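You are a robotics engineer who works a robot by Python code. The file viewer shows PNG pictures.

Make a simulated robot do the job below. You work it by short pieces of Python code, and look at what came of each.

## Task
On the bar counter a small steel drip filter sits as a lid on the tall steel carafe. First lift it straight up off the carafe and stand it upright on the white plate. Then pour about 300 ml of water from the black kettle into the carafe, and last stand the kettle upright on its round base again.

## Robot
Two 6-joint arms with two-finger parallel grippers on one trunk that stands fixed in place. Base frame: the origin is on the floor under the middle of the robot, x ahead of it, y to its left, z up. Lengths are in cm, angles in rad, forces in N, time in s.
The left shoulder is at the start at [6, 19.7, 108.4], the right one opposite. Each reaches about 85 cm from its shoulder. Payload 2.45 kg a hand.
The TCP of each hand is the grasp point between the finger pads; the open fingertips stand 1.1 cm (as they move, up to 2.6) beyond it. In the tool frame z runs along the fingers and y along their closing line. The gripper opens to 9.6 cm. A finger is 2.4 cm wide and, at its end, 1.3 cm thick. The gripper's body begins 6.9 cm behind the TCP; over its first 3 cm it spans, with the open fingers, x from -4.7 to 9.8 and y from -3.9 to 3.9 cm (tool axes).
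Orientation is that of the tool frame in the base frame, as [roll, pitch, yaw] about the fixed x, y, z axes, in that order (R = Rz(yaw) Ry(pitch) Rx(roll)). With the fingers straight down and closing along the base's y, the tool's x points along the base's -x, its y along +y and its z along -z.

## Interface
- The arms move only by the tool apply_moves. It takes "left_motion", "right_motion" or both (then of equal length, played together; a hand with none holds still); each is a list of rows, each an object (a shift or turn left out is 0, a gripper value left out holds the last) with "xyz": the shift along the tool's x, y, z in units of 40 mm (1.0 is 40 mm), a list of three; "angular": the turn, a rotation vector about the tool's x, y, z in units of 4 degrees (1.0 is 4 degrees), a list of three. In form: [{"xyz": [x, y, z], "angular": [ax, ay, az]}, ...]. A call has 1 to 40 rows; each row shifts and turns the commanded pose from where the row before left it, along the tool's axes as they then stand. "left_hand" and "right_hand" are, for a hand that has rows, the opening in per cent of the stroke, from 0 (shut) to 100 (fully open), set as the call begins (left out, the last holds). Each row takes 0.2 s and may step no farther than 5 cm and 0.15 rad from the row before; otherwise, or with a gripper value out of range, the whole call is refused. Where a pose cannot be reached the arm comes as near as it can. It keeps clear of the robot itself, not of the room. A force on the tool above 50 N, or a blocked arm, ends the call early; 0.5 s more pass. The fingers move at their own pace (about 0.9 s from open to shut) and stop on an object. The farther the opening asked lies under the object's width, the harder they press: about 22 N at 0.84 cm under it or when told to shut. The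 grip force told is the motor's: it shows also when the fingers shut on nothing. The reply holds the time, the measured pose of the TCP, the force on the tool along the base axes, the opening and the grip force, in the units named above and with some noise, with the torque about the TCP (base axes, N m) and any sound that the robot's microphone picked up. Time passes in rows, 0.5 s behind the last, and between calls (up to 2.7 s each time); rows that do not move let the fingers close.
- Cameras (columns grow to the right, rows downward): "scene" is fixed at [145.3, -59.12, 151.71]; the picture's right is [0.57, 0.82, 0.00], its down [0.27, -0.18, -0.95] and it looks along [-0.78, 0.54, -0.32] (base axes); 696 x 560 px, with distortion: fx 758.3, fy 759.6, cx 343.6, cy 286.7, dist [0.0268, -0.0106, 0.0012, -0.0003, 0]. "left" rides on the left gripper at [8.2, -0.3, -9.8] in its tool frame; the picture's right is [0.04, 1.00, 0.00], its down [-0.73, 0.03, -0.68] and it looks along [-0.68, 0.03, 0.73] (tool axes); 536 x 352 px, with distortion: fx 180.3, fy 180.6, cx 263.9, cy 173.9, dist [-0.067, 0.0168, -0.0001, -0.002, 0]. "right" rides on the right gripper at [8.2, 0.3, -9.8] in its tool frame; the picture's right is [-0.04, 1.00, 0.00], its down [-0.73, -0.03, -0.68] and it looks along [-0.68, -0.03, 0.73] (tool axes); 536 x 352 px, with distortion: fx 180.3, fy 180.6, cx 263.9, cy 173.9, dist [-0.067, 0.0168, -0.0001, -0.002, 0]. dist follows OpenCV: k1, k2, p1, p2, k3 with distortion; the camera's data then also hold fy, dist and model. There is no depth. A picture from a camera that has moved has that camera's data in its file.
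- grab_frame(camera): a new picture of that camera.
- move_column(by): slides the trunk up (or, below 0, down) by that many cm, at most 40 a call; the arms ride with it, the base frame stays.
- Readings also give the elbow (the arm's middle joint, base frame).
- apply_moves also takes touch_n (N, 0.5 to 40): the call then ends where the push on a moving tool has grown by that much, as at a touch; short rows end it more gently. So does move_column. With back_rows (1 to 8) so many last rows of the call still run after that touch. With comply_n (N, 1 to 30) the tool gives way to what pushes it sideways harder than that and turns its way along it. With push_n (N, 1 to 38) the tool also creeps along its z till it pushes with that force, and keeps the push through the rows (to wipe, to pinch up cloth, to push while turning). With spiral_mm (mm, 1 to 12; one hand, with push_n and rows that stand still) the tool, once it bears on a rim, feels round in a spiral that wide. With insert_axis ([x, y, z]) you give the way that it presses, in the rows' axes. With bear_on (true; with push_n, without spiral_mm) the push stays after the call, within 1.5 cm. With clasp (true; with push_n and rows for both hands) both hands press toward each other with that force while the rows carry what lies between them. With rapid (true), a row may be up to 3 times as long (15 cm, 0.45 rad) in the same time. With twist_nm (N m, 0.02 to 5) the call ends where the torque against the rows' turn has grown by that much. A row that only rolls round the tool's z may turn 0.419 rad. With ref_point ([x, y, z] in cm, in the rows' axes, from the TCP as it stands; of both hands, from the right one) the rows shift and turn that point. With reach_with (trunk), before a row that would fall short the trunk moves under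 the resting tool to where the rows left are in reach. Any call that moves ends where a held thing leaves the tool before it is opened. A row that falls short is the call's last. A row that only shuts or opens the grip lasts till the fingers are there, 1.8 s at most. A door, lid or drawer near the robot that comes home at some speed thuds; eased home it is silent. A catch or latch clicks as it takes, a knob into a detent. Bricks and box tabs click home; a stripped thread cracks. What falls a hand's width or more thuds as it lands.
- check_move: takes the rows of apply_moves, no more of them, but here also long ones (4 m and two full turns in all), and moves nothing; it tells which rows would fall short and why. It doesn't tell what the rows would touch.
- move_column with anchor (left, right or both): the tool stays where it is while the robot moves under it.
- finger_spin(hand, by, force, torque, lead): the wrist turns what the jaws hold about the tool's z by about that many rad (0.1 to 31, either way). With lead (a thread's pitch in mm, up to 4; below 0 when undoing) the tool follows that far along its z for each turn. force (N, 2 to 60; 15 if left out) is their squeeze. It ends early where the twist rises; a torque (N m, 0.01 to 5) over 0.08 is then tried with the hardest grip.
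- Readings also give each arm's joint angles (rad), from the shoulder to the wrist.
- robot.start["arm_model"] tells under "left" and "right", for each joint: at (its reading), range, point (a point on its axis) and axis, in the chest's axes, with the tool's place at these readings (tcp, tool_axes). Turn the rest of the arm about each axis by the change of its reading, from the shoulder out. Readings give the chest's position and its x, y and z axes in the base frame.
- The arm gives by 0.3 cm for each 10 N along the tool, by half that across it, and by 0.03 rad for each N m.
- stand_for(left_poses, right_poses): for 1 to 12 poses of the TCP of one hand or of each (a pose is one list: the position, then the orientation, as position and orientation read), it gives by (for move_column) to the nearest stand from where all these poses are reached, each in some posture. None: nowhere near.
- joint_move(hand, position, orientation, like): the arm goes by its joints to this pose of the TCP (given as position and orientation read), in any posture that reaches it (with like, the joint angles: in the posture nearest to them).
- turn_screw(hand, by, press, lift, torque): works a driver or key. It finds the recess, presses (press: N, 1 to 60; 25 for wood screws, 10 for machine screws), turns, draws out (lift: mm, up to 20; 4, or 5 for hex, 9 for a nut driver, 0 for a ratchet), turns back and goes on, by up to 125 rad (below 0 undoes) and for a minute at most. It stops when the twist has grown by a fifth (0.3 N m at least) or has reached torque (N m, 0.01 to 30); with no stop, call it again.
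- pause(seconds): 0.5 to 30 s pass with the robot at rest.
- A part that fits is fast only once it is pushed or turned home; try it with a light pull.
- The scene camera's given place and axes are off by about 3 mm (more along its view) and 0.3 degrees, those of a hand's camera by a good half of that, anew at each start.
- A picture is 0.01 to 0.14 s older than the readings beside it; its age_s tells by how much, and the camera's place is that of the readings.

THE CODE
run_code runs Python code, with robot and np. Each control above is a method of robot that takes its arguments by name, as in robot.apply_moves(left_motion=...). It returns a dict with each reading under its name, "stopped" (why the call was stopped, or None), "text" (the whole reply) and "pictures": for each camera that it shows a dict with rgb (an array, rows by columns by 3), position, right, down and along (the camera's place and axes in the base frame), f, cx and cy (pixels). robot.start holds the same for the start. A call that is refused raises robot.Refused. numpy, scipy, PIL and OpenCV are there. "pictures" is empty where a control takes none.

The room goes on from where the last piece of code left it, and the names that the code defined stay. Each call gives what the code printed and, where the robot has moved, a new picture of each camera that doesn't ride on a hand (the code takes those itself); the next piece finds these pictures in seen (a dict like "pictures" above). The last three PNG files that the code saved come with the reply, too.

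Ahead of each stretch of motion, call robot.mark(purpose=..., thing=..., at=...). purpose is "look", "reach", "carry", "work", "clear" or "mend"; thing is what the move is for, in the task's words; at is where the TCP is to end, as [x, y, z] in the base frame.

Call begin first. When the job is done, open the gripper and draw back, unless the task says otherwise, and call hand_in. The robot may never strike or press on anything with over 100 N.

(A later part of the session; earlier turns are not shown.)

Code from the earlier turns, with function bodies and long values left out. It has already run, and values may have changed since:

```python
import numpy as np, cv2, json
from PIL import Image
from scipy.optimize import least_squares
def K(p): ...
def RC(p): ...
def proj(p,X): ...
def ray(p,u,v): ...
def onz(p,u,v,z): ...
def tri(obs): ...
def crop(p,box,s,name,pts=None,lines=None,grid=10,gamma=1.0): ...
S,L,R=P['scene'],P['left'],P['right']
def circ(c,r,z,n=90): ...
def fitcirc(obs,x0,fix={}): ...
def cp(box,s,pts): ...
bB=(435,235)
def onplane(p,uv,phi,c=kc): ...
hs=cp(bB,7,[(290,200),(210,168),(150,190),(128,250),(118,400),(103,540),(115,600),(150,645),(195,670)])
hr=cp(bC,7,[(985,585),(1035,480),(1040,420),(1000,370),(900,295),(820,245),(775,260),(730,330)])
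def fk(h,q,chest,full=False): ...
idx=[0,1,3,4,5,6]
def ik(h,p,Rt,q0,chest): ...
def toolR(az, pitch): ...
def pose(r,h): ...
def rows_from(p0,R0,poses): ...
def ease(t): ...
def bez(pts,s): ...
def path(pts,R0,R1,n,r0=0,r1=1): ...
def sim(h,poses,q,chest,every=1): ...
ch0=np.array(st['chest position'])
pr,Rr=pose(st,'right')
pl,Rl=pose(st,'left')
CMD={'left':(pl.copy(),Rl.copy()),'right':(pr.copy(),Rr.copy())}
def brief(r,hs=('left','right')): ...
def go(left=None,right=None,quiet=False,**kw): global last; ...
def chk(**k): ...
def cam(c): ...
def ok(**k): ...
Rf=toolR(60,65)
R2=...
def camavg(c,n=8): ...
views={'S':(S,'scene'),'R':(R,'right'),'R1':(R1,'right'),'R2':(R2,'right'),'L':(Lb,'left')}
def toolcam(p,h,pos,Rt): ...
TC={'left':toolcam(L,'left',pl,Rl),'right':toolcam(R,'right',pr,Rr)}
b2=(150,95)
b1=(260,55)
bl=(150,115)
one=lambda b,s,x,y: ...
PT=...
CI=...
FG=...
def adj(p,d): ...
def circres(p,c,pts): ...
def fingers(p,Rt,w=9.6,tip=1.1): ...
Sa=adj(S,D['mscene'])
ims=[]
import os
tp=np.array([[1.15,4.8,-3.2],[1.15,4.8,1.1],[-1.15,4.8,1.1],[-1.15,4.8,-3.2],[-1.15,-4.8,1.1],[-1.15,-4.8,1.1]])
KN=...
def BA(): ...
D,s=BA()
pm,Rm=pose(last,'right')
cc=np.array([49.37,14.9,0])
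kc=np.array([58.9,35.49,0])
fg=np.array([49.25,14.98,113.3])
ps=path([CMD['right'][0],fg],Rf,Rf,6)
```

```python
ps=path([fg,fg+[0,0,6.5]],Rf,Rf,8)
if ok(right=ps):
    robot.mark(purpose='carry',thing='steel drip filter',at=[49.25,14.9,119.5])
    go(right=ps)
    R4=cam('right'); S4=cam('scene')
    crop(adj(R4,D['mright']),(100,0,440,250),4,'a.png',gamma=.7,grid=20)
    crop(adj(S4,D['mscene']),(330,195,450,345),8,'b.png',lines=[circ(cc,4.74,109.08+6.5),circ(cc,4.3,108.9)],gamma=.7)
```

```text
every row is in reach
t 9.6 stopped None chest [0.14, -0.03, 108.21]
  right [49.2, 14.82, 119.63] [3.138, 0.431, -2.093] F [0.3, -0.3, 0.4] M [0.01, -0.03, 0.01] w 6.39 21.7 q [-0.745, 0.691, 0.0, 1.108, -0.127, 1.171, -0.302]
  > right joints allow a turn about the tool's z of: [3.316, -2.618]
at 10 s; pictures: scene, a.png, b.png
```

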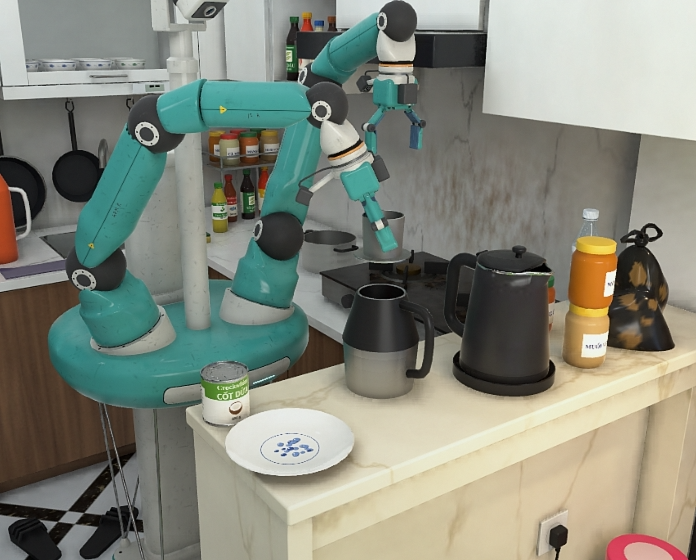

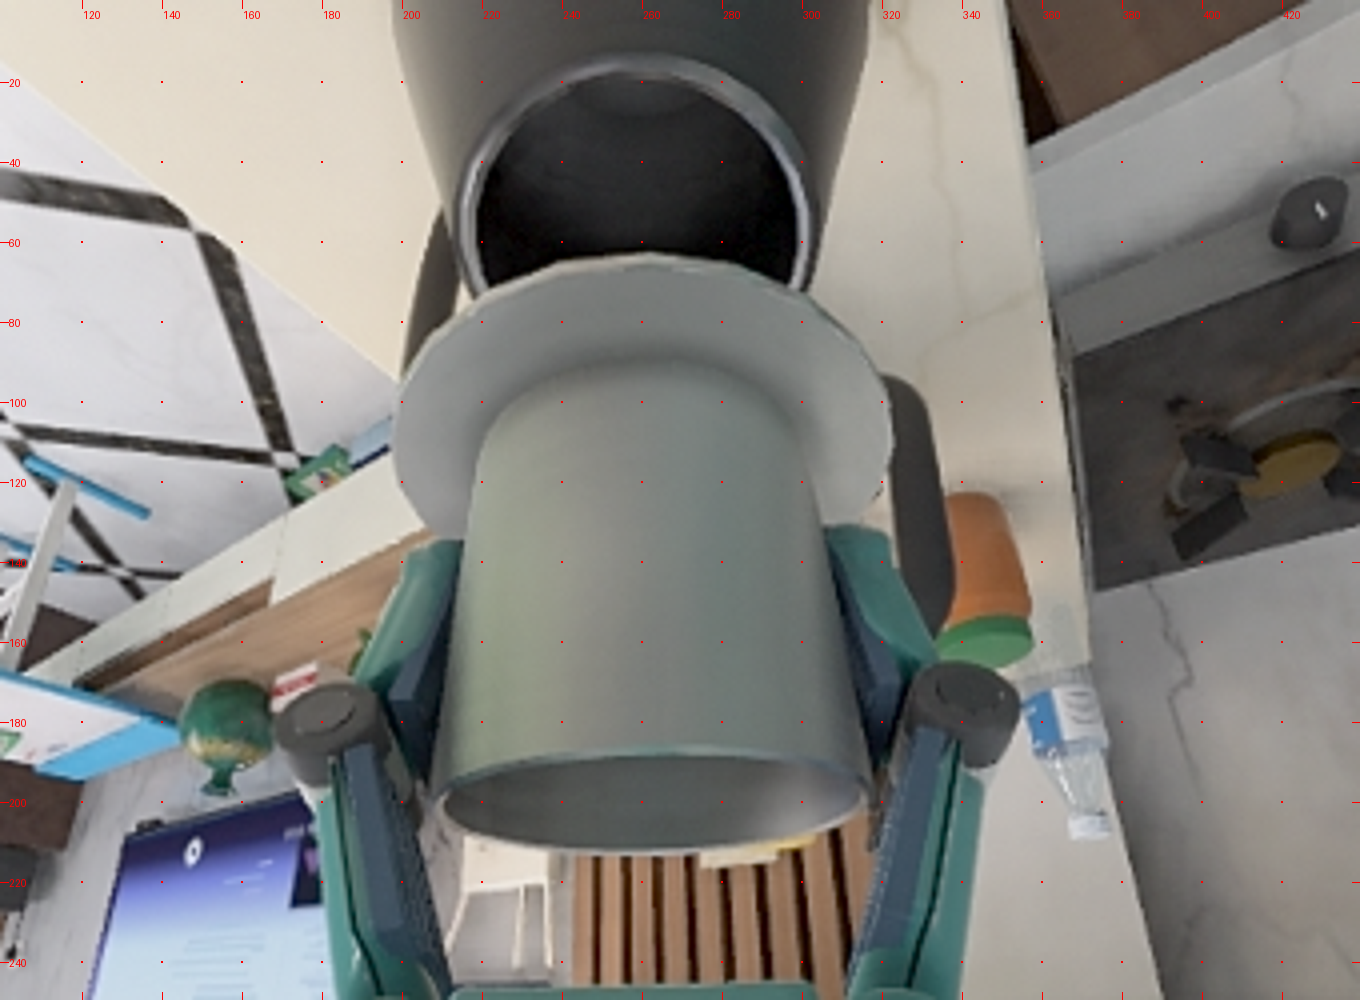

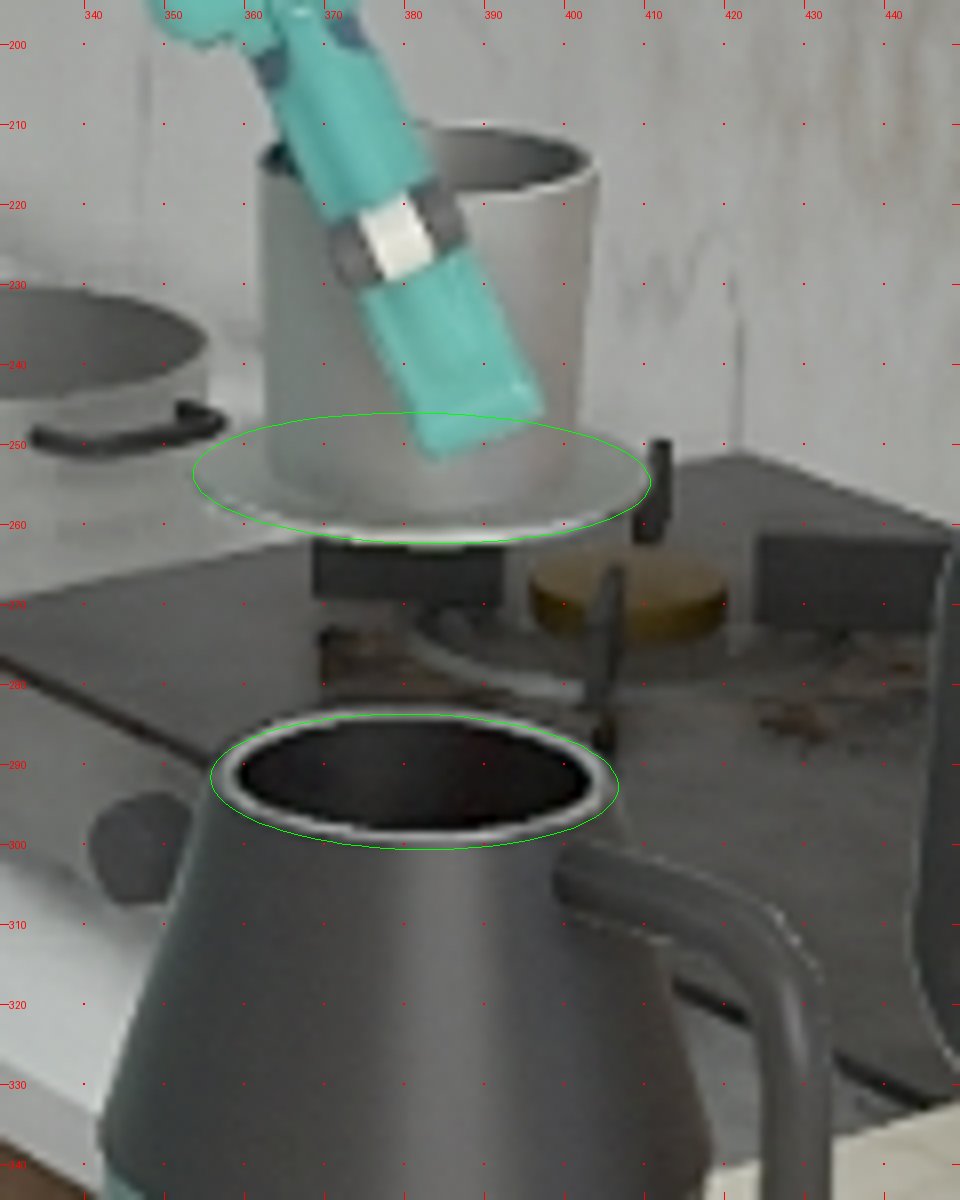

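```python
def sync(h,r=None,keepR=True):
    r=r or last; p,Rm=pose(r,h); CMD[h]=(p,CMD[h][1] if keepR else Rm); return p
p0=sync('right')
pt=np.array([59.95,-9.82,98.6])
ps=path([p0,[55,2,121],[59.95,-9.82,115],pt],Rf,Rf,16)
if ok(right=ps):
    robot.mark(purpose='carry',thing='steel drip filter',at=[59.95,-9.82,96.6])
    go(right=ps)
    R5=cam('right'); S5=cam('scene')
    pc=np.array([60.1,-9.78])
    crop(adj(R5,D['mright']),(60,0,500,280),3,'a.png',lines=[circ(pc,4.3,92.57),circ(pc,9.35,94.1)],gamma=1,grid=20)
    crop(adj(S5,D['mscene']),(190,320,370,490),6,'b.png',lines=[circ(pc,4.74,last['right_position'][2]-3.9),circ(pc,4.3,92.57)],gamma=1)
```

```text
every row is in reach
t 13.3 stopped None chest [0.15, -0.04, 108.21]
  right [60.04, -9.82, 98.68] [-3.139, 0.431, -2.088] F [0.2, -0.8, -0.7] M [0.02, 0.0, 0.0] w 6.35 21.9 q [-0.108, 0.71, 0.0, 1.487, 0.009, 0.731, -0.986]
  > right joints allow a turn about the tool's z of: [4.014, -1.92]
at 13 s; pictures: scene, a.png, b.png
```

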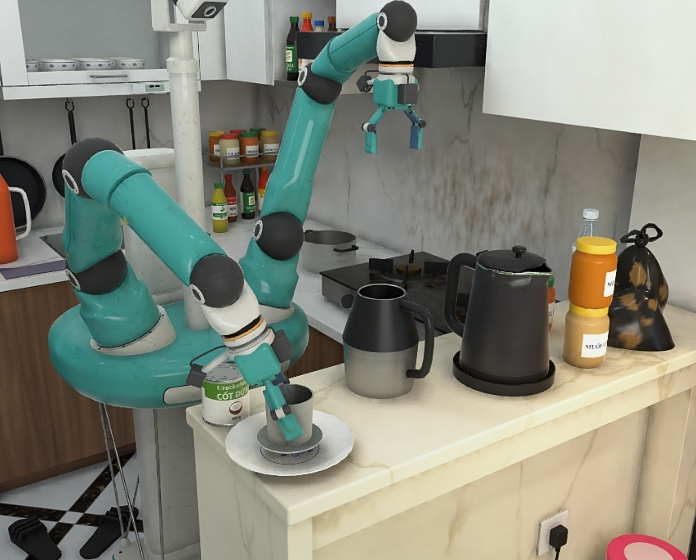

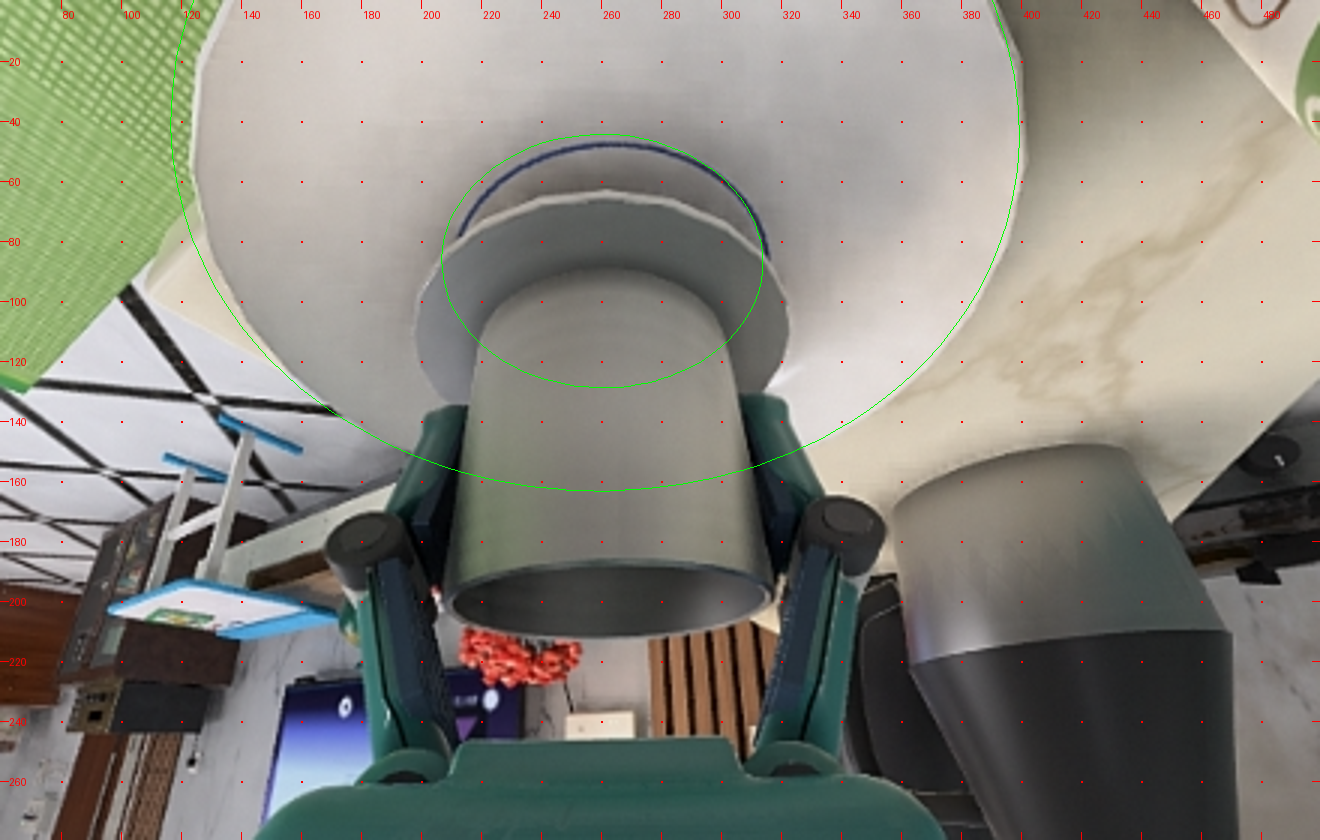

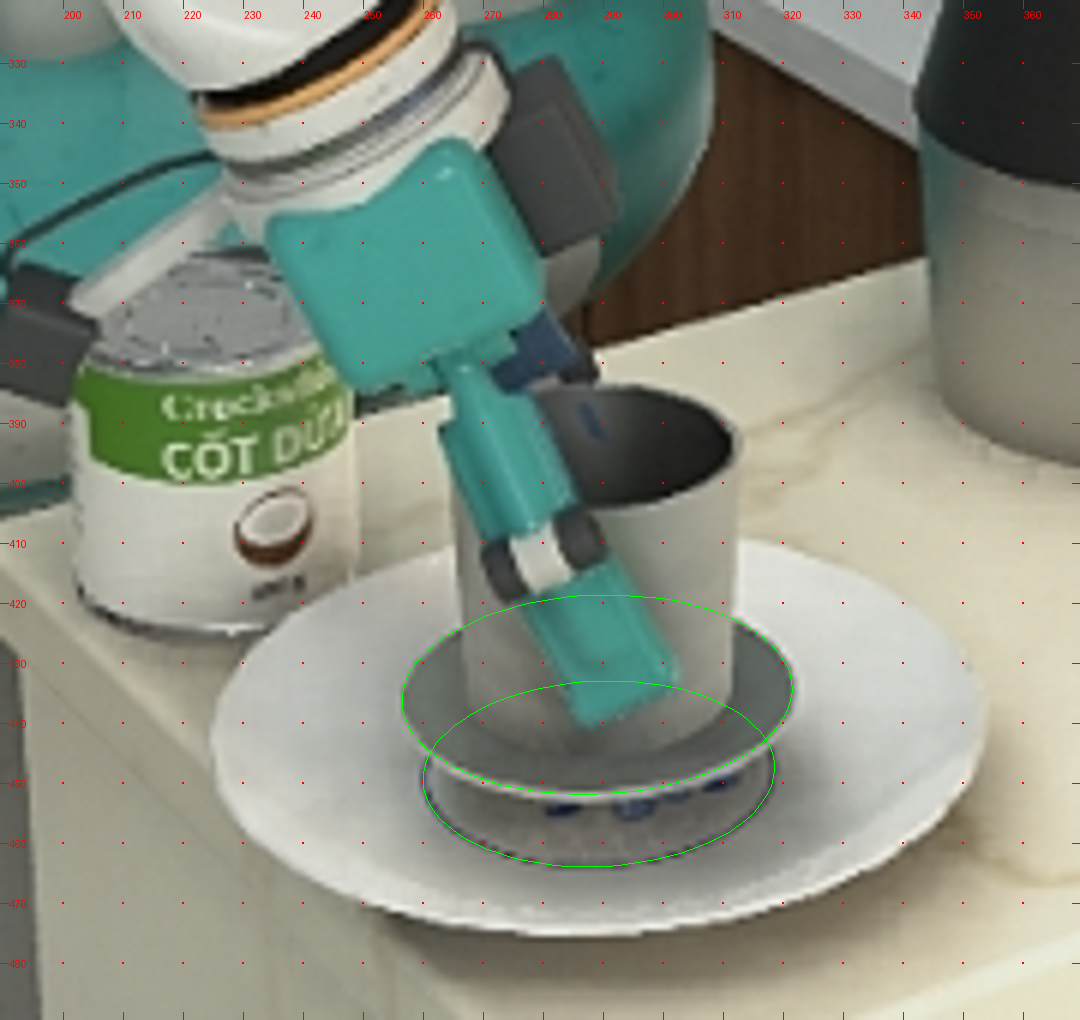

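```python
p0=sync('right')
ps=[(p0+np.array([-.1*min(i,3)/3,.15*min(i,3)/3,-.25*i]),Rf) for i in range(1,13)]
robot.mark(purpose='carry',thing='steel drip filter',at=[59.95,-9.7,96.6])
go(right=ps,touch_n=3)
S6=cam('scene'); crop(adj(S6,D['mscene']),(190,320,370,490),6,'b.png',gamma=1,grid=0)
```

```text
t 15.9 stopped stopped in row 11 (right hand): the force on the tool changed by as much as was asked; the commanded pose now lies on the row's line, as far along as the tool got chest [0.13, -0.04, 108.21]
  right [60.02, -9.74, 96.48] [-3.141, 0.431, -2.088] F [0.6, -1.0, 1.0] M [0.05, 0.1, 0.01] w 6.35 21.7 q [-0.096, 0.74, 0.0, 1.513, 0.014, 0.677, -1.002]
  > right joints allow a turn about the tool's z of: [4.014, -1.92]
  > stopped in row 11 (right hand): the force on the tool changed by as much as was asked; the commanded pose now lies on the row's line, as far along as the tool got
at 16 s; pictures: scene, b.png
```

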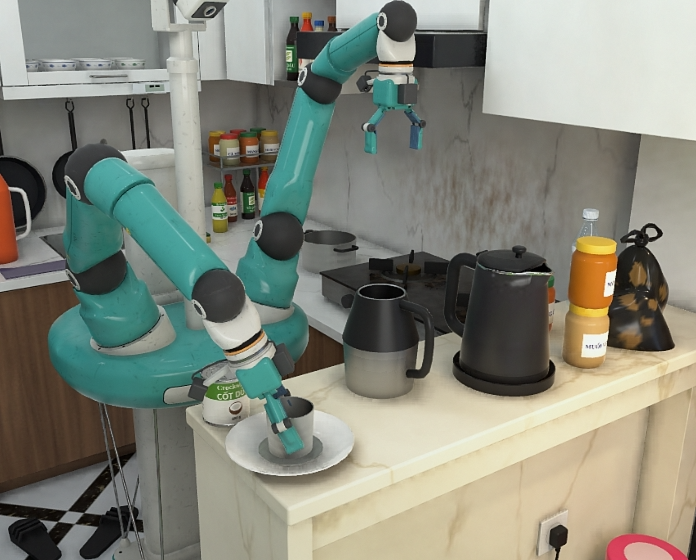

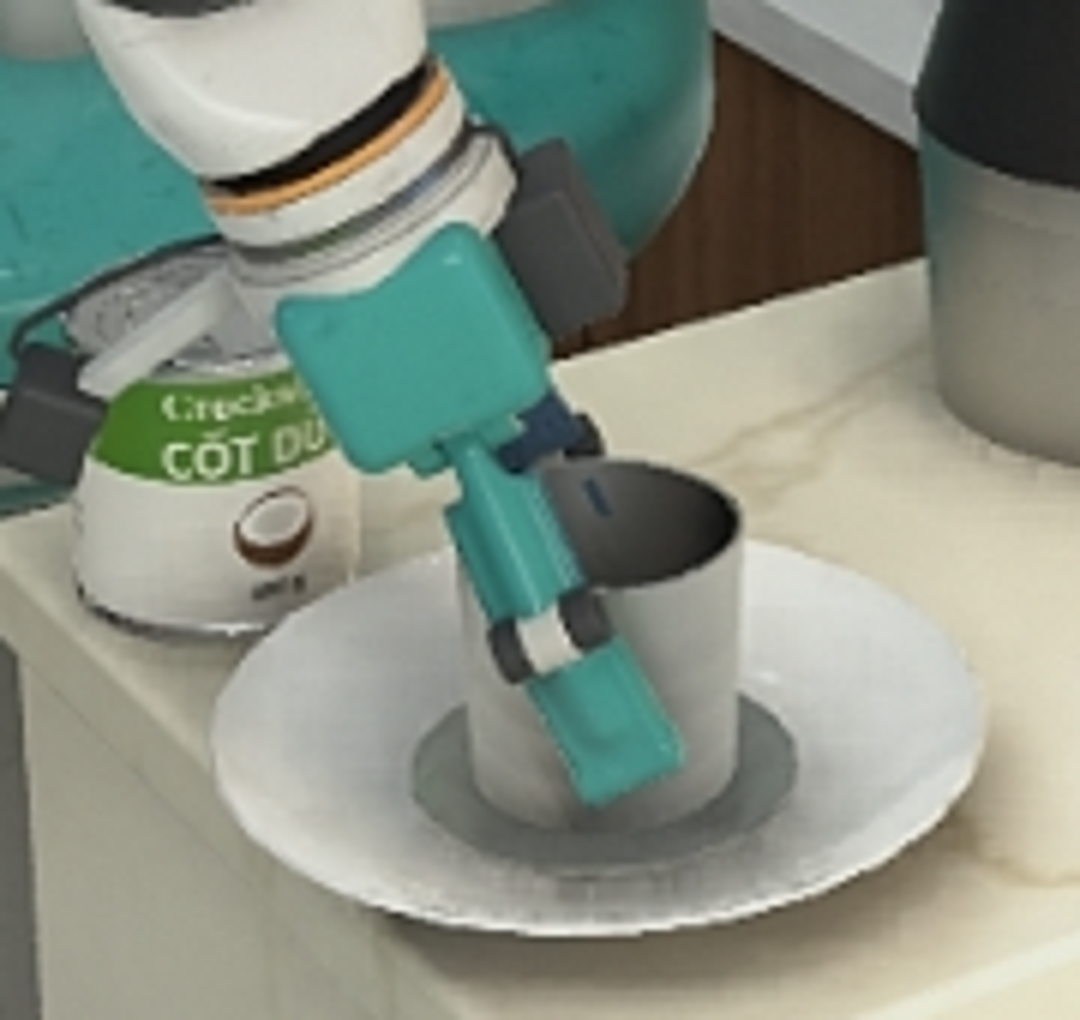

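```python
cams={v:adj(p,D['m'+c]+D['v'+v]) for v,(p,c) in views.items()}
h2=cp(b2,6,[(885,460),(940,452),(1000,428),(1035,385),(1043,300),(1035,200),(1022,120),(980,88),(900,103)])
h1=cp(b1,8,[(1015,805),(1070,735),(1105,650),(1100,570),(1040,490),(960,390),(915,372),(870,400),(825,465)])
for ph in [7,8,9,10]:
    ph_=np.radians(ph); print('phi',ph)
    for v,uv in (('S',hs),('R2',h2),('R1',h1),('R',hr)): print(v,' '.join('(%.1f,%.1f)'%tuple(a) for a in onplane(cams[v],uv,ph_,kc)))
    e=np.array([np.cos(ph_),np.sin(ph_),0])
    print('L',proj(cams['L'],[kc+e*r+[0,0,z] for r,z in ((-7,111.3),(-11,110.8),(-12.1,106),(-12.3,99))]).T)
print(cp(bl,6,[(742,440),(735,365),(728,255),(721,135)]).T)
ph_=np.radians(8.5)
print('S outer',onplane(cams['S'],cp(bB,7,[(290,155),(250,135),(205,126),(160,133),(115,168),(90,220),(76,380),(62,540),(80,625),(130,680),(190,715)]),ph_,kc).T)
print('S inner',onplane(cams['S'],cp(bB,7,[(278,243),(240,225),(200,210),(178,222),(168,270),(157,400),(143,540),(160,598),(207,622)]),ph_,kc).T)
print('R2 outer',onplane(cams['R2'],cp(b2,6,[(905,492),(970,482),(1030,455),(1076,250),(1060,120),(1020,68),(970,58),(900,72)]),ph_,kc).T)
print('R2 inner',onplane(cams['R2'],cp(b2,6,[(890,425),(950,418),(1000,395),(1014,350),(1008,250),(1000,130),(970,119),(910,133)]),ph_,kc).T)
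```

```text
phi 7
S (-7.5,111.2) (-10.2,111.4) (-12.1,110.4) (-12.7,108.5) (-12.8,104.3) (-13.1,100.2) (-12.5,98.7) (-11.2,97.7) (-9.7,97.5)
R2 (-5.6,110.8) (-7.6,111.1) (-9.7,110.9) (-11.1,109.9) (-11.8,107.0) (-12.1,103.3) (-12.2,99.9) (-10.9,97.7) (-7.8,96.7)
R1 (-6.0,111.2) (-8.4,111.3) (-10.6,110.6) (-11.8,109.0) (-12.1,105.6) (-12.4,100.7) (-11.8,98.4) (-10.2,96.9) (-7.5,96.3)
R (-5.9,111.5) (-9.5,111.0) (-11.1,110.1) (-11.7,108.1) (-12.0,103.4) (-12.0,99.2) (-10.7,97.4) (-7.4,96.5)
L [[275.27 274.44 273.39 272.36]
 [183.33 168.61 151.13 134.47]]
phi 8
S (-7.4,111.2) (-10.0,111.5) (-11.9,110.4) (-12.6,108.6) (-12.6,104.4) (-12.9,100.3) (-12.4,98.8) (-11.1,97.8) (-9.5,97.6)
R2 (-5.6,110.9) (-7.7,111.2) (-9.8,111.0) (-11.1,109.9) (-11.9,107.1) (-12.2,103.4) (-12.3,100.1) (-11.0,97.9) (-7.8,96.8)
R1 (-6.0,111.3) (-8.5,111.4) (-10.7,110.8) (-11.9,109.2) (-12.2,105.9) (-12.5,100.9) (-11.9,98.7) (-10.3,97.2) (-7.7,96.5)
R (-5.9,111.6) (-9.6,111.2) (-11.2,110.3) (-11.8,108.3) (-12.1,103.6) (-12.2,99.5) (-10.8,97.6) (-7.5,96.7)
L [[274.73 273.54 272.47 271.53]
 [183.36 168.67 151.2  134.53]]
phi 9
S (-7.3,111.3) (-9.9,111.5) (-11.8,110.5) (-12.4,108.7) (-12.5,104.5) (-12.7,100.5) (-12.2,98.9) (-10.9,97.9) (-9.4,97.7)
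R2 (-5.7,110.9) (-7.7,111.3) (-9.9,111.1) (-11.2,110.0) (-11.9,107.3) (-12.3,103.6) (-12.3,100.3) (-11.1,98.1) (-7.9,96.9)
R1 (-6.1,111.4) (-8.7,111.6) (-10.8,111.0) (-12.1,109.4) (-12.3,106.1) (-12.6,101.2) (-12.0,99.0) (-10.4,97.5) (-7.8,96.7)
R (-6.0,111.7) (-9.7,111.3) (-11.3,110.5) (-11.9,108.5) (-12.3,103.9) (-12.3,99.7) (-11.0,97.9) (-7.6,96.8)
L [[274.2  272.65 271.55 270.69]
 [183.4  168.74 151.28 134.61]]
phi 10
S (-7.2,111.3) (-9.8,111.6) (-11.6,110.6) (-12.2,108.8) (-12.3,104.6) (-12.5,100.6) (-12.0,99.0) (-10.8,98.0) (-9.3,97.8)
R2 (-5.7,111.0) (-7.8,111.3) (-10.0,111.2) (-11.3,110.1) (-12.0,107.4) (-12.3,103.7) (-12.4,100.4) (-11.1,98.3) (-7.9,97.0)
R1 (-6.2,111.5) (-8.8,111.7) (-10.9,111.2) (-12.2,109.6) (-12.5,106.4) (-12.8,101.5) (-12.2,99.3) (-10.5,97.8) (-7.9,96.9)
R (-6.1,111.7) (-9.9,111.5) (-11.5,110.7) (-12.1,108.7) (-12.4,104.1) (-12.5,100.0) (-11.1,98.1) (-7.7,97.0)
L [[273.66 271.75 270.63 269.87]
 [183.45 168.82 151.37 134.69]]
[[273.17 272.   270.83 269.67]
 [187.83 175.33 157.   137.  ]]
S outer [[ -7.43  -8.73 -10.19 -11.64 -13.06 -13.81 -14.   -14.2  -13.43 -11.62  -9.54]
 [112.43 112.68 112.6  112.09 110.81 109.2  104.65 100.    97.75  96.69  96.31]]
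S inner [[ -7.63  -8.87 -10.19 -10.88 -11.12 -11.24 -11.44 -10.76  -9.16]
 [110.03 110.22 110.32 109.83 108.46 104.81 100.78  99.31  99.1 ]]
R2 outer [[ -6.27  -8.6  -10.68 -13.22 -13.55 -12.56 -10.84  -8.02]
 [112.24 112.54 112.23 105.91 100.88  98.02  96.49  95.43]]
R2 inner [[ -5.97  -8.19 -10.   -10.69 -11.03 -11.47 -10.46  -8.09]
 [109.71 110.17 109.94 108.57 104.92 100.15  99.1   98.42]]
at 16 s; pictures: none, as the robot has not moved
```

```python
from scipy.optimize import linprog
HC=np.array([(-5.9,111.2),(-7.6,111.35),(-9.9,111.4),(-11.4,110.4),(-12.1,108.7),(-12.35,104.4),(-12.55,100.5),(-12.1,99),(-10.9,98),(-7.9,97)])
HD=np.vstack([np.linspace(a,b,30,endpoint=False) for a,b in zip(HC,HC[1:])])
wall=lambda z:-(np.sqrt((5.87+(112.9-z)*.113)**2-1.0**2))
def cap(tcp,pit,tilt,com,mu=1,mut=.5,brace=True):
    a=np.radians(pit); zt=np.array([np.cos(a),-np.sin(a)]); xt=np.array([-np.sin(a),-np.cos(a)])
    l=(HD-tcp)@zt; w=(HD-tcp)@xt; m=np.where((l<2.5)&(l>-1.8)&(abs(w)<1.15))[0]
    if len(m)<2: return 0
    C=HD[[m[0],m[len(m)//2],m[-1]]]
    tips=[tcp+2.5*zt+s_*1.15*xt for s_ in(1,-1)]
    tips=[t for t in tips if brace and wall(t[1])-t[0]<.12]
    g=np.array([np.sin(np.radians(tilt)),-np.cos(np.radians(tilt))])
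    cols=[];grp=[]
    wr=lambda p,f:[f[0],f[1],(p[0]-tcp[0])*f[1]-(p[1]-tcp[1])*f[0]]
    for i,c in enumerate(C):
        for t in np.linspace(0,2*np.pi,24,endpoint=False): cols.append(wr(c,[np.cos(t),np.sin(t)])); grp.append(i)
    n=np.array([-.994,.112]); T=np.array([.112,.994])
    for t in tips:
        for s_ in(1,-1): cols.append(wr(t,-n+s_*mut*T)); grp.append(-1)
    cols.append(wr(com,g)); grp.append(-2); grp=np.array(grp)
    c=np.zeros(len(cols));c[-1]=-1
    r=linprog(c,A_ub=[(grp==i)*1. for i in range(3)],b_ub=np.array([.4,.2,.4])*44*mu,A_eq=np.array(cols).T,b_eq=[0,0,0],bounds=(0,300))
    return round(r.x[-1],1)
def flush(z,pit):
    a=np.radians(pit); zt=np.array([np.cos(a),-np.sin(a)]); xt=np.array([-np.sin(a),-np.cos(a)])
    return np.array([min(wall(z+(2.5*zt+s_*1.15*xt)[1])-(2.5*zt+s_*1.15*xt)[0] for s_ in(1,-1)),z])
def rep(n,t,p): print(n,p,t,'up',cap(t,p,0,(-.3,101)),cap(t,p,0,(-.3,101),mut=1),'nobrace',cap(t,p,0,(-.3,101),brace=False),'tilt75',cap(t,p,75,(2,102)))
rep('bar',np.array([-12.3,105]),0); rep('bar',np.array([-12.3,106]),45); rep('bar',np.array([-12.3,107.5]),62); rep('corner',np.array([-11.6,109.2]),85)
for pit in [0,6,15,25,45,60,75]:
    for z in [109.5,110,110.5,111]: rep('top',flush(z,pit),pit)
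```

```text
bar 0 [-12.3 105. ] up 3.3 3.3 nobrace 3.3 tilt75 25.7
bar 45 [-12.3 106. ] up 4.2 4.2 nobrace 4.2 tilt75 40.5
bar 62 [-12.3 107.5] up 6.0 6.0 nobrace 6.0 tilt75 26.1
corner 85 [-11.6 109.2] up 7.2 7.2 nobrace 7.2 tilt75 17.6
top 0 [ -8.81 109.5 ] up 0 0 nobrace 0 tilt75 0
top 0 [ -8.75 110.  ] up 16.3 23.3 nobrace 0.4 tilt75 3.0
top 0 [ -8.69 110.5 ] up 17.4 21.4 nobrace 9.2 tilt75 11.6
top 0 [ -8.63 111.  ] up 15.5 19.1 nobrace 9.3 tilt75 11.6
top 6 [ -8.7 109.5] up 0 0 nobrace 0 tilt75 0
top 6 [ -8.64 110.  ] up 18.0 24.8 nobrace 0.5 tilt75 11.4
top 6 [ -8.59 110.5 ] up 18.9 22.6 nobrace 9.6 tilt75 12.6
top 6 [ -8.53 111.  ] up 16.8 20.2 nobrace 9.6 tilt75 13.5
top 15 [ -8.83 109.5 ] up 0 0 nobrace 0 tilt75 0
top 15 [ -8.78 110.  ] up 10.2 16.7 nobrace 1.4 tilt75 8.8
top 15 [ -8.72 110.5 ] up 9.6 13.9 nobrace 6.2 tilt75 10.7
top 15 [ -8.66 111.  ] up 10.7 13.4 nobrace 9.6 tilt75 13.4
top 25 [ -8.93 109.5 ] up 0 0 nobrace 0 tilt75 0
top 25 [ -8.87 110.  ] up 12.4 18.5 nobrace 2.3 tilt75 6.3
top 25 [ -8.81 110.5 ] up 10.9 16.1 nobrace 5.1 tilt75 9.5
top 25 [ -8.76 111.  ] up 11.2 14.9 nobrace 8.8 tilt75 13.1
top 45 [ -8.86 109.5 ] up 19.2 25.0 nobrace 0.7 tilt75 1.1
top 45 [ -8.81 110.  ] up 17.0 22.7 nobrace 2.8 tilt75 4.2
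top 45 [ -8.75 110.5 ] up 14.8 20.3 nobrace 5.4 tilt75 8.5
top 45 [ -8.69 111.  ] up 13.2 17.8 nobrace 6.0 tilt75 8.8
top 60 [ -8.6 109.5] up 22.4 27.5 nobrace 1.1 tilt75 1.5
top 60 [ -8.54 110.  ] up 20.2 25.4 nobrace 3.3 tilt75 4.5
top 60 [ -8.49 110.5 ] up 18.0 23.2 nobrace 5.1 tilt75 7.2
top 60 [ -8.43 111.  ] up 16.1 20.5 nobrace 5.6 tilt75 7.3
top 75 [ -8.17 109.5 ] up 25.5 29.5 nobrace 1.5 tilt75 1.8
top 75 [ -8.12 110.  ] up 23.1 27.9 nobrace 5.1 tilt75 6.5
top 75 [ -8.06 110.5 ] up 20.9 25.1 nobrace 5.2 tilt75 6.5
top 75 [ -8. 111.] up 18.6 22.2 nobrace 5.4 tilt75 6.5
at 16 s; pictures: none, as the robot has not moved
```

```python
e=np.array([np.cos(np.radians(9.5)),np.sin(np.radians(9.5)),0])
Rk=toolR(9.5,6); g=kc-8.57*e+[0,0,110.75]
ql=last['left_joint angles']
for dz in [-12,-16,-20,-24,-28,-32,-36]:
    out=[]
    for p in (g-7*Rk[:,2],g,g+[0,0,4],g+[0,0,8]):
        q,er=ik('left',p,Rk,[0,-.3,0,2.2,-2,.3,1.7],ch0+[0,0,dz]); out.append(str(q[idx])+'%.1f'%er)
    print(dz,' '.join(out))
# lip in the tool frame
lip_w=kc+8.05*e+[0,0,112.9]; lipT=Rk.T@(lip_w-g); print('lipT',lipT)
def pourpose(az,tilt,lip):
    Rt=toolR(az,6+tilt); return np.array(lip)-Rt@lipT,Rt
for az in [-30,-45,-60,-75]:
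  for dz in [-8,3]:
    q=[0,-.3,0,2.2,1,.6,-1]; d=np.array([np.cos(np.radians(az)),np.sin(np.radians(az)),0]); out=[]
    for tilt in [30,50,70,88]:
        p,Rt=pourpose(az,tilt,cc-1.5*d+[0,0,112]); q,er=ik('left',p,Rt,q,ch0+[0,0,dz]); out.append(str(q[idx])+'%.1f'%er)
    print(az,dz,' '.join(out))
```

```text
-12 [ 0.1  -0.41  2.54 -2.86  0.53  2.56]1.1 [ 0.1  -0.17  2.36 -2.86  0.58  2.57]1.5 [ 0.1  -0.23  2.28 -2.86  0.45  2.55]0.6 [ 0.07 -0.27  2.18 -2.76  0.33  2.44]0.0
-16 [ 0.09 -0.46  2.44 -2.86  0.38  2.54]0.1 [ 0.1  -0.23  2.28 -2.86  0.45  2.55]0.6 [ 0.07 -0.27  2.18 -2.76  0.33  2.44]0.0 [ 0.01 -0.28  2.07 -2.31  0.24  1.99]0.0
-20 [ 0.02 -0.49  2.33 -2.47  0.28  2.15]0.0 [ 0.07 -0.27  2.18 -2.76  0.33  2.44]0.0 [ 0.01 -0.28  2.07 -2.31  0.24  1.99]0.0 [-0.05 -0.29  1.94 -1.72  0.24  1.38]0.0
-24 [-0.07 -0.5   2.2  -1.88  0.27  1.56]0.0 [ 0.01 -0.28  2.07 -2.31  0.24  1.99]0.0 [-0.05 -0.29  1.94 -1.72  0.24  1.38]0.0 [-0.11 -0.27  1.79 -1.28  0.31  0.93]0.0
-28 [-0.15 -0.49  2.06 -1.45  0.35  1.12]0.0 [-0.05 -0.29  1.94 -1.72  0.24  1.38]0.0 [-0.11 -0.27  1.79 -1.28  0.31  0.93]0.0 [-0.17 -0.24  1.63 -1.04  0.42  0.67]0.0
-32 [-0.24 -0.46  1.91 -1.23  0.46  0.86]0.0 [-0.11 -0.27  1.79 -1.28  0.31  0.93]0.0 [-0.17 -0.24  1.63 -1.04  0.42  0.67]0.0 [-0.23 -0.19  1.45 -0.9   0.54  0.5 ]0.0
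-36 [-0.32 -0.42  1.75 -1.1   0.58  0.71]0.0 [-0.17 -0.24  1.63 -1.04  0.42  0.67]0.0 [-0.23 -0.19  1.45 -0.9   0.54  0.5 ]0.0 [-0.28 -0.12  1.23 -0.82  0.68  0.37]0.0
lipT [-3.88 -0.   16.3 ]
-30 -8 [ 0.09 -0.58  2.15  0.34  0.83 -0.9 ]0.0 [-0.3  -0.28  1.67 -0.17  1.27 -0.3 ]0.0 [-0.43  0.14  1.07 -0.3   1.82 -0.22]0.0 [-0.48  0.39  0.78 -0.4   2.01 -0.23]4.3
-30 3 [ 0.37 -0.53  2.48  0.79  0.63 -1.56]0.0 [-0.12 -0.34  2.09 -0.1   0.9  -0.45]0.0 [-0.32  0.    1.61 -0.28  1.4  -0.2 ]0.0 [-0.39  0.4   1.08 -0.34  1.86 -0.19]0.0
-45 -8 [ 0.41 -0.35  1.93  0.62  1.16 -1.45]0.0 [-0.05 -0.17  1.51  0.07  1.39 -0.81]0.0 [-0.33  0.21  0.94 -0.23  1.88 -0.57]0.0 [-0.46  0.4   0.76 -0.43  2.01 -0.52]4.3
-45 3 [ 0.57 -0.28  2.23  0.79  0.97 -1.86]0.0 [ 0.1  -0.22  1.92  0.15  1.05 -1.01]0.0 [-0.22  0.05  1.52 -0.21  1.44 -0.58]0.0 [-0.37  0.41  1.06 -0.37  1.86 -0.48]0.0
-60 -8 [ 0.47 -0.09  1.63  0.64  1.44 -1.64]0.0 [ 0.09  0.01  1.27  0.2   1.59 -1.16]0.0 [-0.25  0.33  0.72 -0.18  2.   -0.9 ]0.0 [-0.45  0.42  0.72 -0.45  2.01 -0.81]4.3
-60 3 [ 0.58 -0.02  1.92  0.7   1.22 -1.95]0.0 [ 0.21 -0.04  1.7   0.24  1.25 -1.36]0.0 [-0.15  0.14  1.39 -0.15  1.51 -0.92]0.0 [-0.36  0.42  1.03 -0.39  1.86 -0.76]0.0
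-75 -8 [ 0.45  0.2   1.25  0.61  1.72 -1.72]0.0 [ 0.14  0.26  0.91  0.25  1.85 -1.39]0.0 [-0.2   0.39  0.65 -0.14  2.01 -1.19]1.5 [-0.44  0.45  0.67 -0.47  2.01 -1.1 ]4.3
-75 3 [ 0.53  0.23  1.56  0.6   1.48 -1.99]0.0 [ 0.24  0.17  1.42  0.25  1.47 -1.59]0.0 [-0.1   0.25  1.22 -0.12  1.62 -1.23]0.0 [-0.35  0.44  0.99 -0.4   1.85 -1.04]0.0
at 16 s; pictures: none, as the robot has not moved
```

```python
DZ=22
p0r=sync('right'); p0l=sync('left',keepR=False); R0l=CMD['left'][1]
park=np.array([43,-11,131.])
preL=g-8.5*Rk[:,2]+[0,0,DZ]
N=20
psr=path([p0r,p0r-16*Rf[:,2]+[0,0,4],[48,-13,124],park],Rf,Rf,N)
psl=path([p0l,[36,32,129.5],preL],R0l,Rk,N)
sim('left',psl,last['left_joint angles'],ch0,2); sim('right',psr,last['right_joint angles'],ch0,5)
ok(left=psl,right=psr)
AZ=-45; d=np.array([np.cos(np.radians(AZ)),np.sin(np.radians(AZ)),0])
pp,Rp=pourpose(AZ,35,cc-1.5*d+[0,0,112.5])
more=[(g+[0,0,DZ],Rk)]+path([g+[0,0,DZ],pp],Rk,Rp,12)+[pourpose(AZ,t,cc-1.5*d+[0,0,112]) for t in (50,60,70,80,88)]
ok(left=psl+more,right=psr+[psr[-1]]*len(more))
sim('left',more,[0,-.3,0,2.1,-2.4,.3,2.1],ch0,1)
```

```text
0 [ 30.82  31.38 129.98] [-0.16 -0.15  1.43 -0.37  1.89  0.05] 0.0
2 [ 31.33  31.44 129.95] [-0.17 -0.18  1.47 -0.38  1.82  0.07] 0.0
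4 [ 32.31  31.56 129.95] [-0.19 -0.24  1.54 -0.4   1.68  0.09] 0.0
6 [ 33.69  31.72 130.07] [-0.2  -0.33  1.65 -0.44  1.48  0.13] 0.0
8 [ 35.34  31.91 130.4 ] [-0.21 -0.42  1.78 -0.5   1.24  0.2 ] 0.0
10 [ 37.11  32.12 130.97] [-0.2  -0.5   1.93 -0.6   0.96  0.28] 0.0
12 [ 38.84  32.31 131.72] [-0.17 -0.55  2.07 -0.74  0.67  0.43] 0.0
14 [ 40.34  32.48 132.53] [-0.12 -0.57  2.18 -1.03  0.42  0.71] 0.0
16 [ 41.45  32.61 133.2 ] [-0.07 -0.56  2.25 -1.55  0.28  1.23] 0.0
18 [ 42.03  32.67 133.59] [-0.05 -0.55  2.28 -1.99  0.27  1.67] 0.0
19 [ 42.11  32.68 133.64] [-0.05 -0.55  2.29 -2.05  0.27  1.73] 0.0
0 [59.96 -9.85 96.82] [-0.09  0.73  1.52  0.02  0.68 -1.01] 0.0
5 [ 57.34 -12.36 106.78] [-0.12  0.52  1.51  0.01  0.89 -0.97] 0.0
10 [ 50.6  -13.17 120.51] [-0.24  0.27  1.45 -0.02  1.21 -0.84] 0.0
15 [ 44.52 -11.58 128.93] [-0.39  0.14  1.36 -0.05  1.43 -0.69] 0.0
19 [ 43. -11. 131.] [-0.44  0.13  1.31 -0.06  1.49 -0.64] 0.0
every row is in reach
left hand would fall short: row 24, 25, 26, 27, 28, 29, 34, 35, 36, 37, 38 (row 24: joint 4 at its end (1 is at the shoulder); short by 0.4 cm and 0.017 rad; another posture of the arm reaches the last pose; with reach_with the robot looks for a place from which the rows are in reach)
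0 [ 50.45  34.08 132.75] [ 0.04 -0.28  2.13 -2.57  0.28  2.25] 0.0
1 [ 50.23  33.95 132.54] [ 0.05 -0.29  2.13 -2.6   0.25  2.27] 0.0
2 [ 49.6   33.57 131.91] [ 0.08 -0.31  2.14 -2.73  0.18  2.38] 0.0
3 [ 48.6   32.96 130.92] [ 0.1  -0.33  2.14 -2.86  0.07  2.47] 0.39
4 [ 47.29  32.17 129.63] [ 0.18 -0.36  2.15 -1.85 -0.15  1.39] 0.0
5 [ 45.76  31.25 128.13] [ 0.25 -0.38  2.15 -2.16 -0.32  1.64] 0.0
6 [ 44.13  30.27 126.51] [ 0.31 -0.38  2.13 -2.28 -0.5   1.68] 0.0
7 [ 42.49  29.28 124.9 ] [ 0.36 -0.38  2.11 -2.36 -0.66  1.67] 0.0
8 [ 40.97  28.36 123.39] [ 0.39 -0.36  2.1  -2.43 -0.8   1.66] 0.0
9 [ 39.66  27.57 122.1 ] [ 0.4  -0.35  2.09 -2.49 -0.9   1.65] 0.0
10 [ 38.66  26.97 121.11] [ 0.4  -0.33  2.08 -2.53 -0.97  1.64] 0.0
11 [ 38.03  26.59 120.48] [ 0.4  -0.32  2.07 -2.56 -1.01  1.64] 0.0
12 [ 37.81  26.46 120.27] [ 0.4  -0.32  2.07 -2.57 -1.02  1.63] 0.0
13 [ 39.59  24.68 123.35] [ 0.17 -0.23  1.85 -2.86 -1.13  2.03] 2.07
14 [ 41.12  23.15 125.32] [ 0.12 -0.13  1.7  -2.86 -1.26  2.1 ] 5.58
15 [ 42.86  21.41 126.88] [ 0.06  0.01  1.5  -2.86 -1.43  2.21] 8.83
16 [ 44.77  19.5  127.99] [-0.02  0.23  1.17 -2.86 -1.72  2.4 ] 11.57
17 [ 46.38  17.89 128.53] [-0.1   0.47  0.79 -2.86 -2.01  2.6 ] 12.98
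at 16 s; pictures: scene
```

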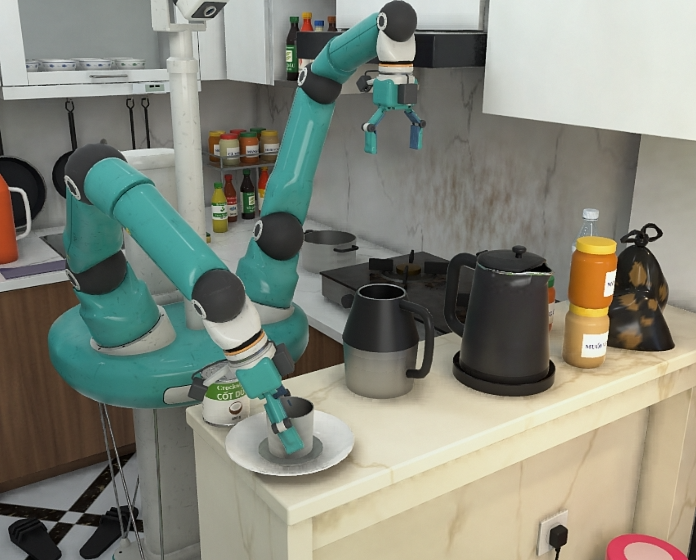

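```python
def carry(pa,az0,t0,pb,az1,t1,n,ctrl=None):
    out=[]
    for i in range(1,n+1):
        s=i/n
        t=t0+(t1-t0)*ease(s/.7); az=az0+(az1-az0)*ease((s-.15)/.85); u=ease((s-.1)/.9)
        p=bez([pa,[(pa[0]+pb[0])/2,(pa[1]+pb[1])/2,pa[2]] if ctrl is None else ctrl,pb],u)
        out.append((p,toolR(az,6+t)))
    return out
more=[(g+[0,0,DZ],Rk)]+carry(g+[0,0,DZ],9.5,0,pp,AZ,35,14)+[pourpose(AZ,t,cc-1.5*d+[0,0,112]) for t in (50,60,70,80,88)]
ok(left=psl+more,right=psr+[psr[-1]]*len(more))
sim('left',more,[0,-.3,0,2.1,-2.4,.3,2.1],ch0,1)
```

```text
every row is in reach
0 [ 50.45  34.08 132.75] [ 0.04 -0.28  2.13 -2.57  0.28  2.25] 0.0
1 [ 50.45  34.08 132.75] [ 0.04 -0.28  2.12 -2.48  0.26  2.16] 0.0
2 [ 50.38  34.03 132.75] [ 0.02 -0.28  2.08 -2.17  0.23  1.86] 0.0
3 [ 49.95  33.78 132.73] [ 0.   -0.29  2.04 -1.61  0.22  1.29] 0.0
4 [ 49.17  33.3  132.62] [-0.   -0.3   1.99 -0.93  0.26  0.61] 0.0
5 [ 48.07  32.64 132.31] [ 0.01 -0.31  1.93 -0.45  0.38  0.1 ] 0.0
6 [ 46.73  31.83 131.67] [ 0.04 -0.32  1.88 -0.16  0.52 -0.21] 0.0
7 [ 45.23  30.93 130.62] [ 0.08 -0.32  1.85  0.02  0.66 -0.45] 0.0
8 [ 43.66  29.98 129.15] [ 0.13 -0.32  1.85  0.15  0.78 -0.65] 0.0
9 [ 42.12  29.05 127.33] [ 0.19 -0.33  1.88  0.27  0.86 -0.86] 0.0
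10 [ 40.7   28.2  125.33] [ 0.26 -0.33  1.93  0.39  0.91 -1.07] 0.0
11 [ 39.5   27.48 123.38] [ 0.32 -0.33  1.99  0.48  0.96 -1.26] 0.0
12 [ 38.58  26.92 121.74] [ 0.36 -0.33  2.03  0.54  0.99 -1.4 ] 0.0
13 [ 38.01  26.58 120.65] [ 0.39 -0.32  2.06  0.56  1.01 -1.48] 0.0
14 [ 37.81  26.46 120.27] [ 0.4  -0.32  2.07  0.57  1.02 -1.51] 0.0
15 [ 39.59  24.68 123.35] [ 0.06 -0.22  1.82  0.12  1.14 -0.95] 0.0
16 [ 41.12  23.15 125.32] [-0.12 -0.09  1.62 -0.08  1.33 -0.71] 0.0
17 [ 42.86  21.41 126.88] [-0.25  0.08  1.4  -0.21  1.55 -0.57] 0.0
18 [ 44.77  19.5  127.99] [-0.34  0.27  1.13 -0.31  1.78 -0.51] 0.0
19 [ 46.38  17.89 128.53] [-0.39  0.46  0.87 -0.38  1.99 -0.51] 0.0
at 16 s; pictures: scene
```

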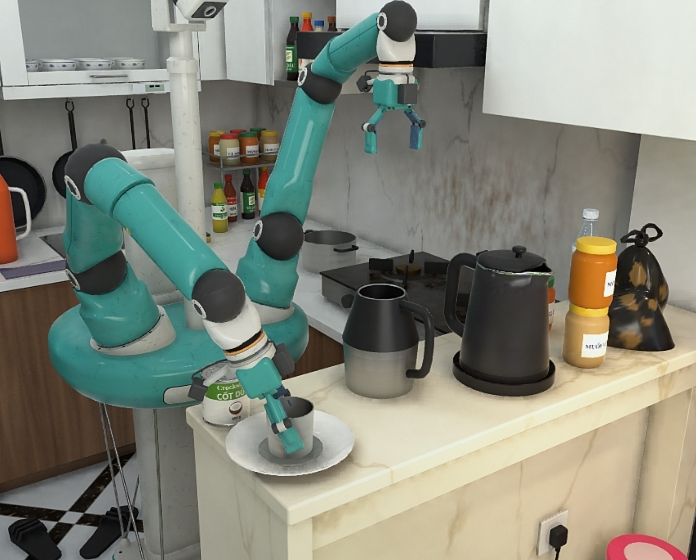

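```python
robot.mark(purpose='clear',thing='steel drip filter',at=[float(v) for v in park])
go(right=[(p0r,Rf)],right_hand=100)
print(last['left_ft_force'],last['left_moment'])
if last['right_grip_width']>9:
    go(left=psl,right=psr,left_hand=44)
    R7=cam('right'); L7=cam('left')
    crop(adj(R7,D['mright']),(0,0,536,352),2,'a.png',lines=[circ(cc,3.8,109)],grid=0)
    crop(adj(L7,D['mleft']),(0,0,536,352),2,'b.png',lines=[circ(kc,5.87,112.94)],grid=0)
```

```text
t 16.7 stopped None chest [0.14, -0.04, 108.21]
  right [60.06, -9.64, 96.53] [-3.139, 0.44, -2.099] F [-0.4, -0.1, -0.3] M [-0.02, 0.04, 0.01] w 9.53 0.1 q [-0.096, 0.737, 0.0, 1.525, 0.023, 0.661, -1.002]
  > right joints allow a turn about the tool's z of: [4.014, -1.92]
[0.0, 0.2, 0.2] [0.02, -0.02, 0.0]
t 21.4 stopped None chest [0.12, -0.04, 108.21]
  left [41.96, 32.88, 133.66] [3.106, 1.461, -3.013] F [0.2, -0.7, -0.1] M [0.03, -0.02, 0.0] w 4.28 0.1 q [-0.047, -0.55, 0.0, 2.279, -2.002, 0.262, 1.677]
  right [42.87, -11.0, 130.85] [-3.139, 0.44, -2.099] F [-0.2, 0.0, -0.8] M [-0.01, -0.01, 0.01] w 9.53 0.0 q [-0.443, 0.12, 0.0, 1.325, -0.061, 1.484, -0.639]
  > left joints allow a turn about the tool's z of: [4.712, -1.222]
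  > right joints allow a turn about the tool's z of: [3.491, -2.269]
at 21 s; pictures: scene, a.png, b.png
```

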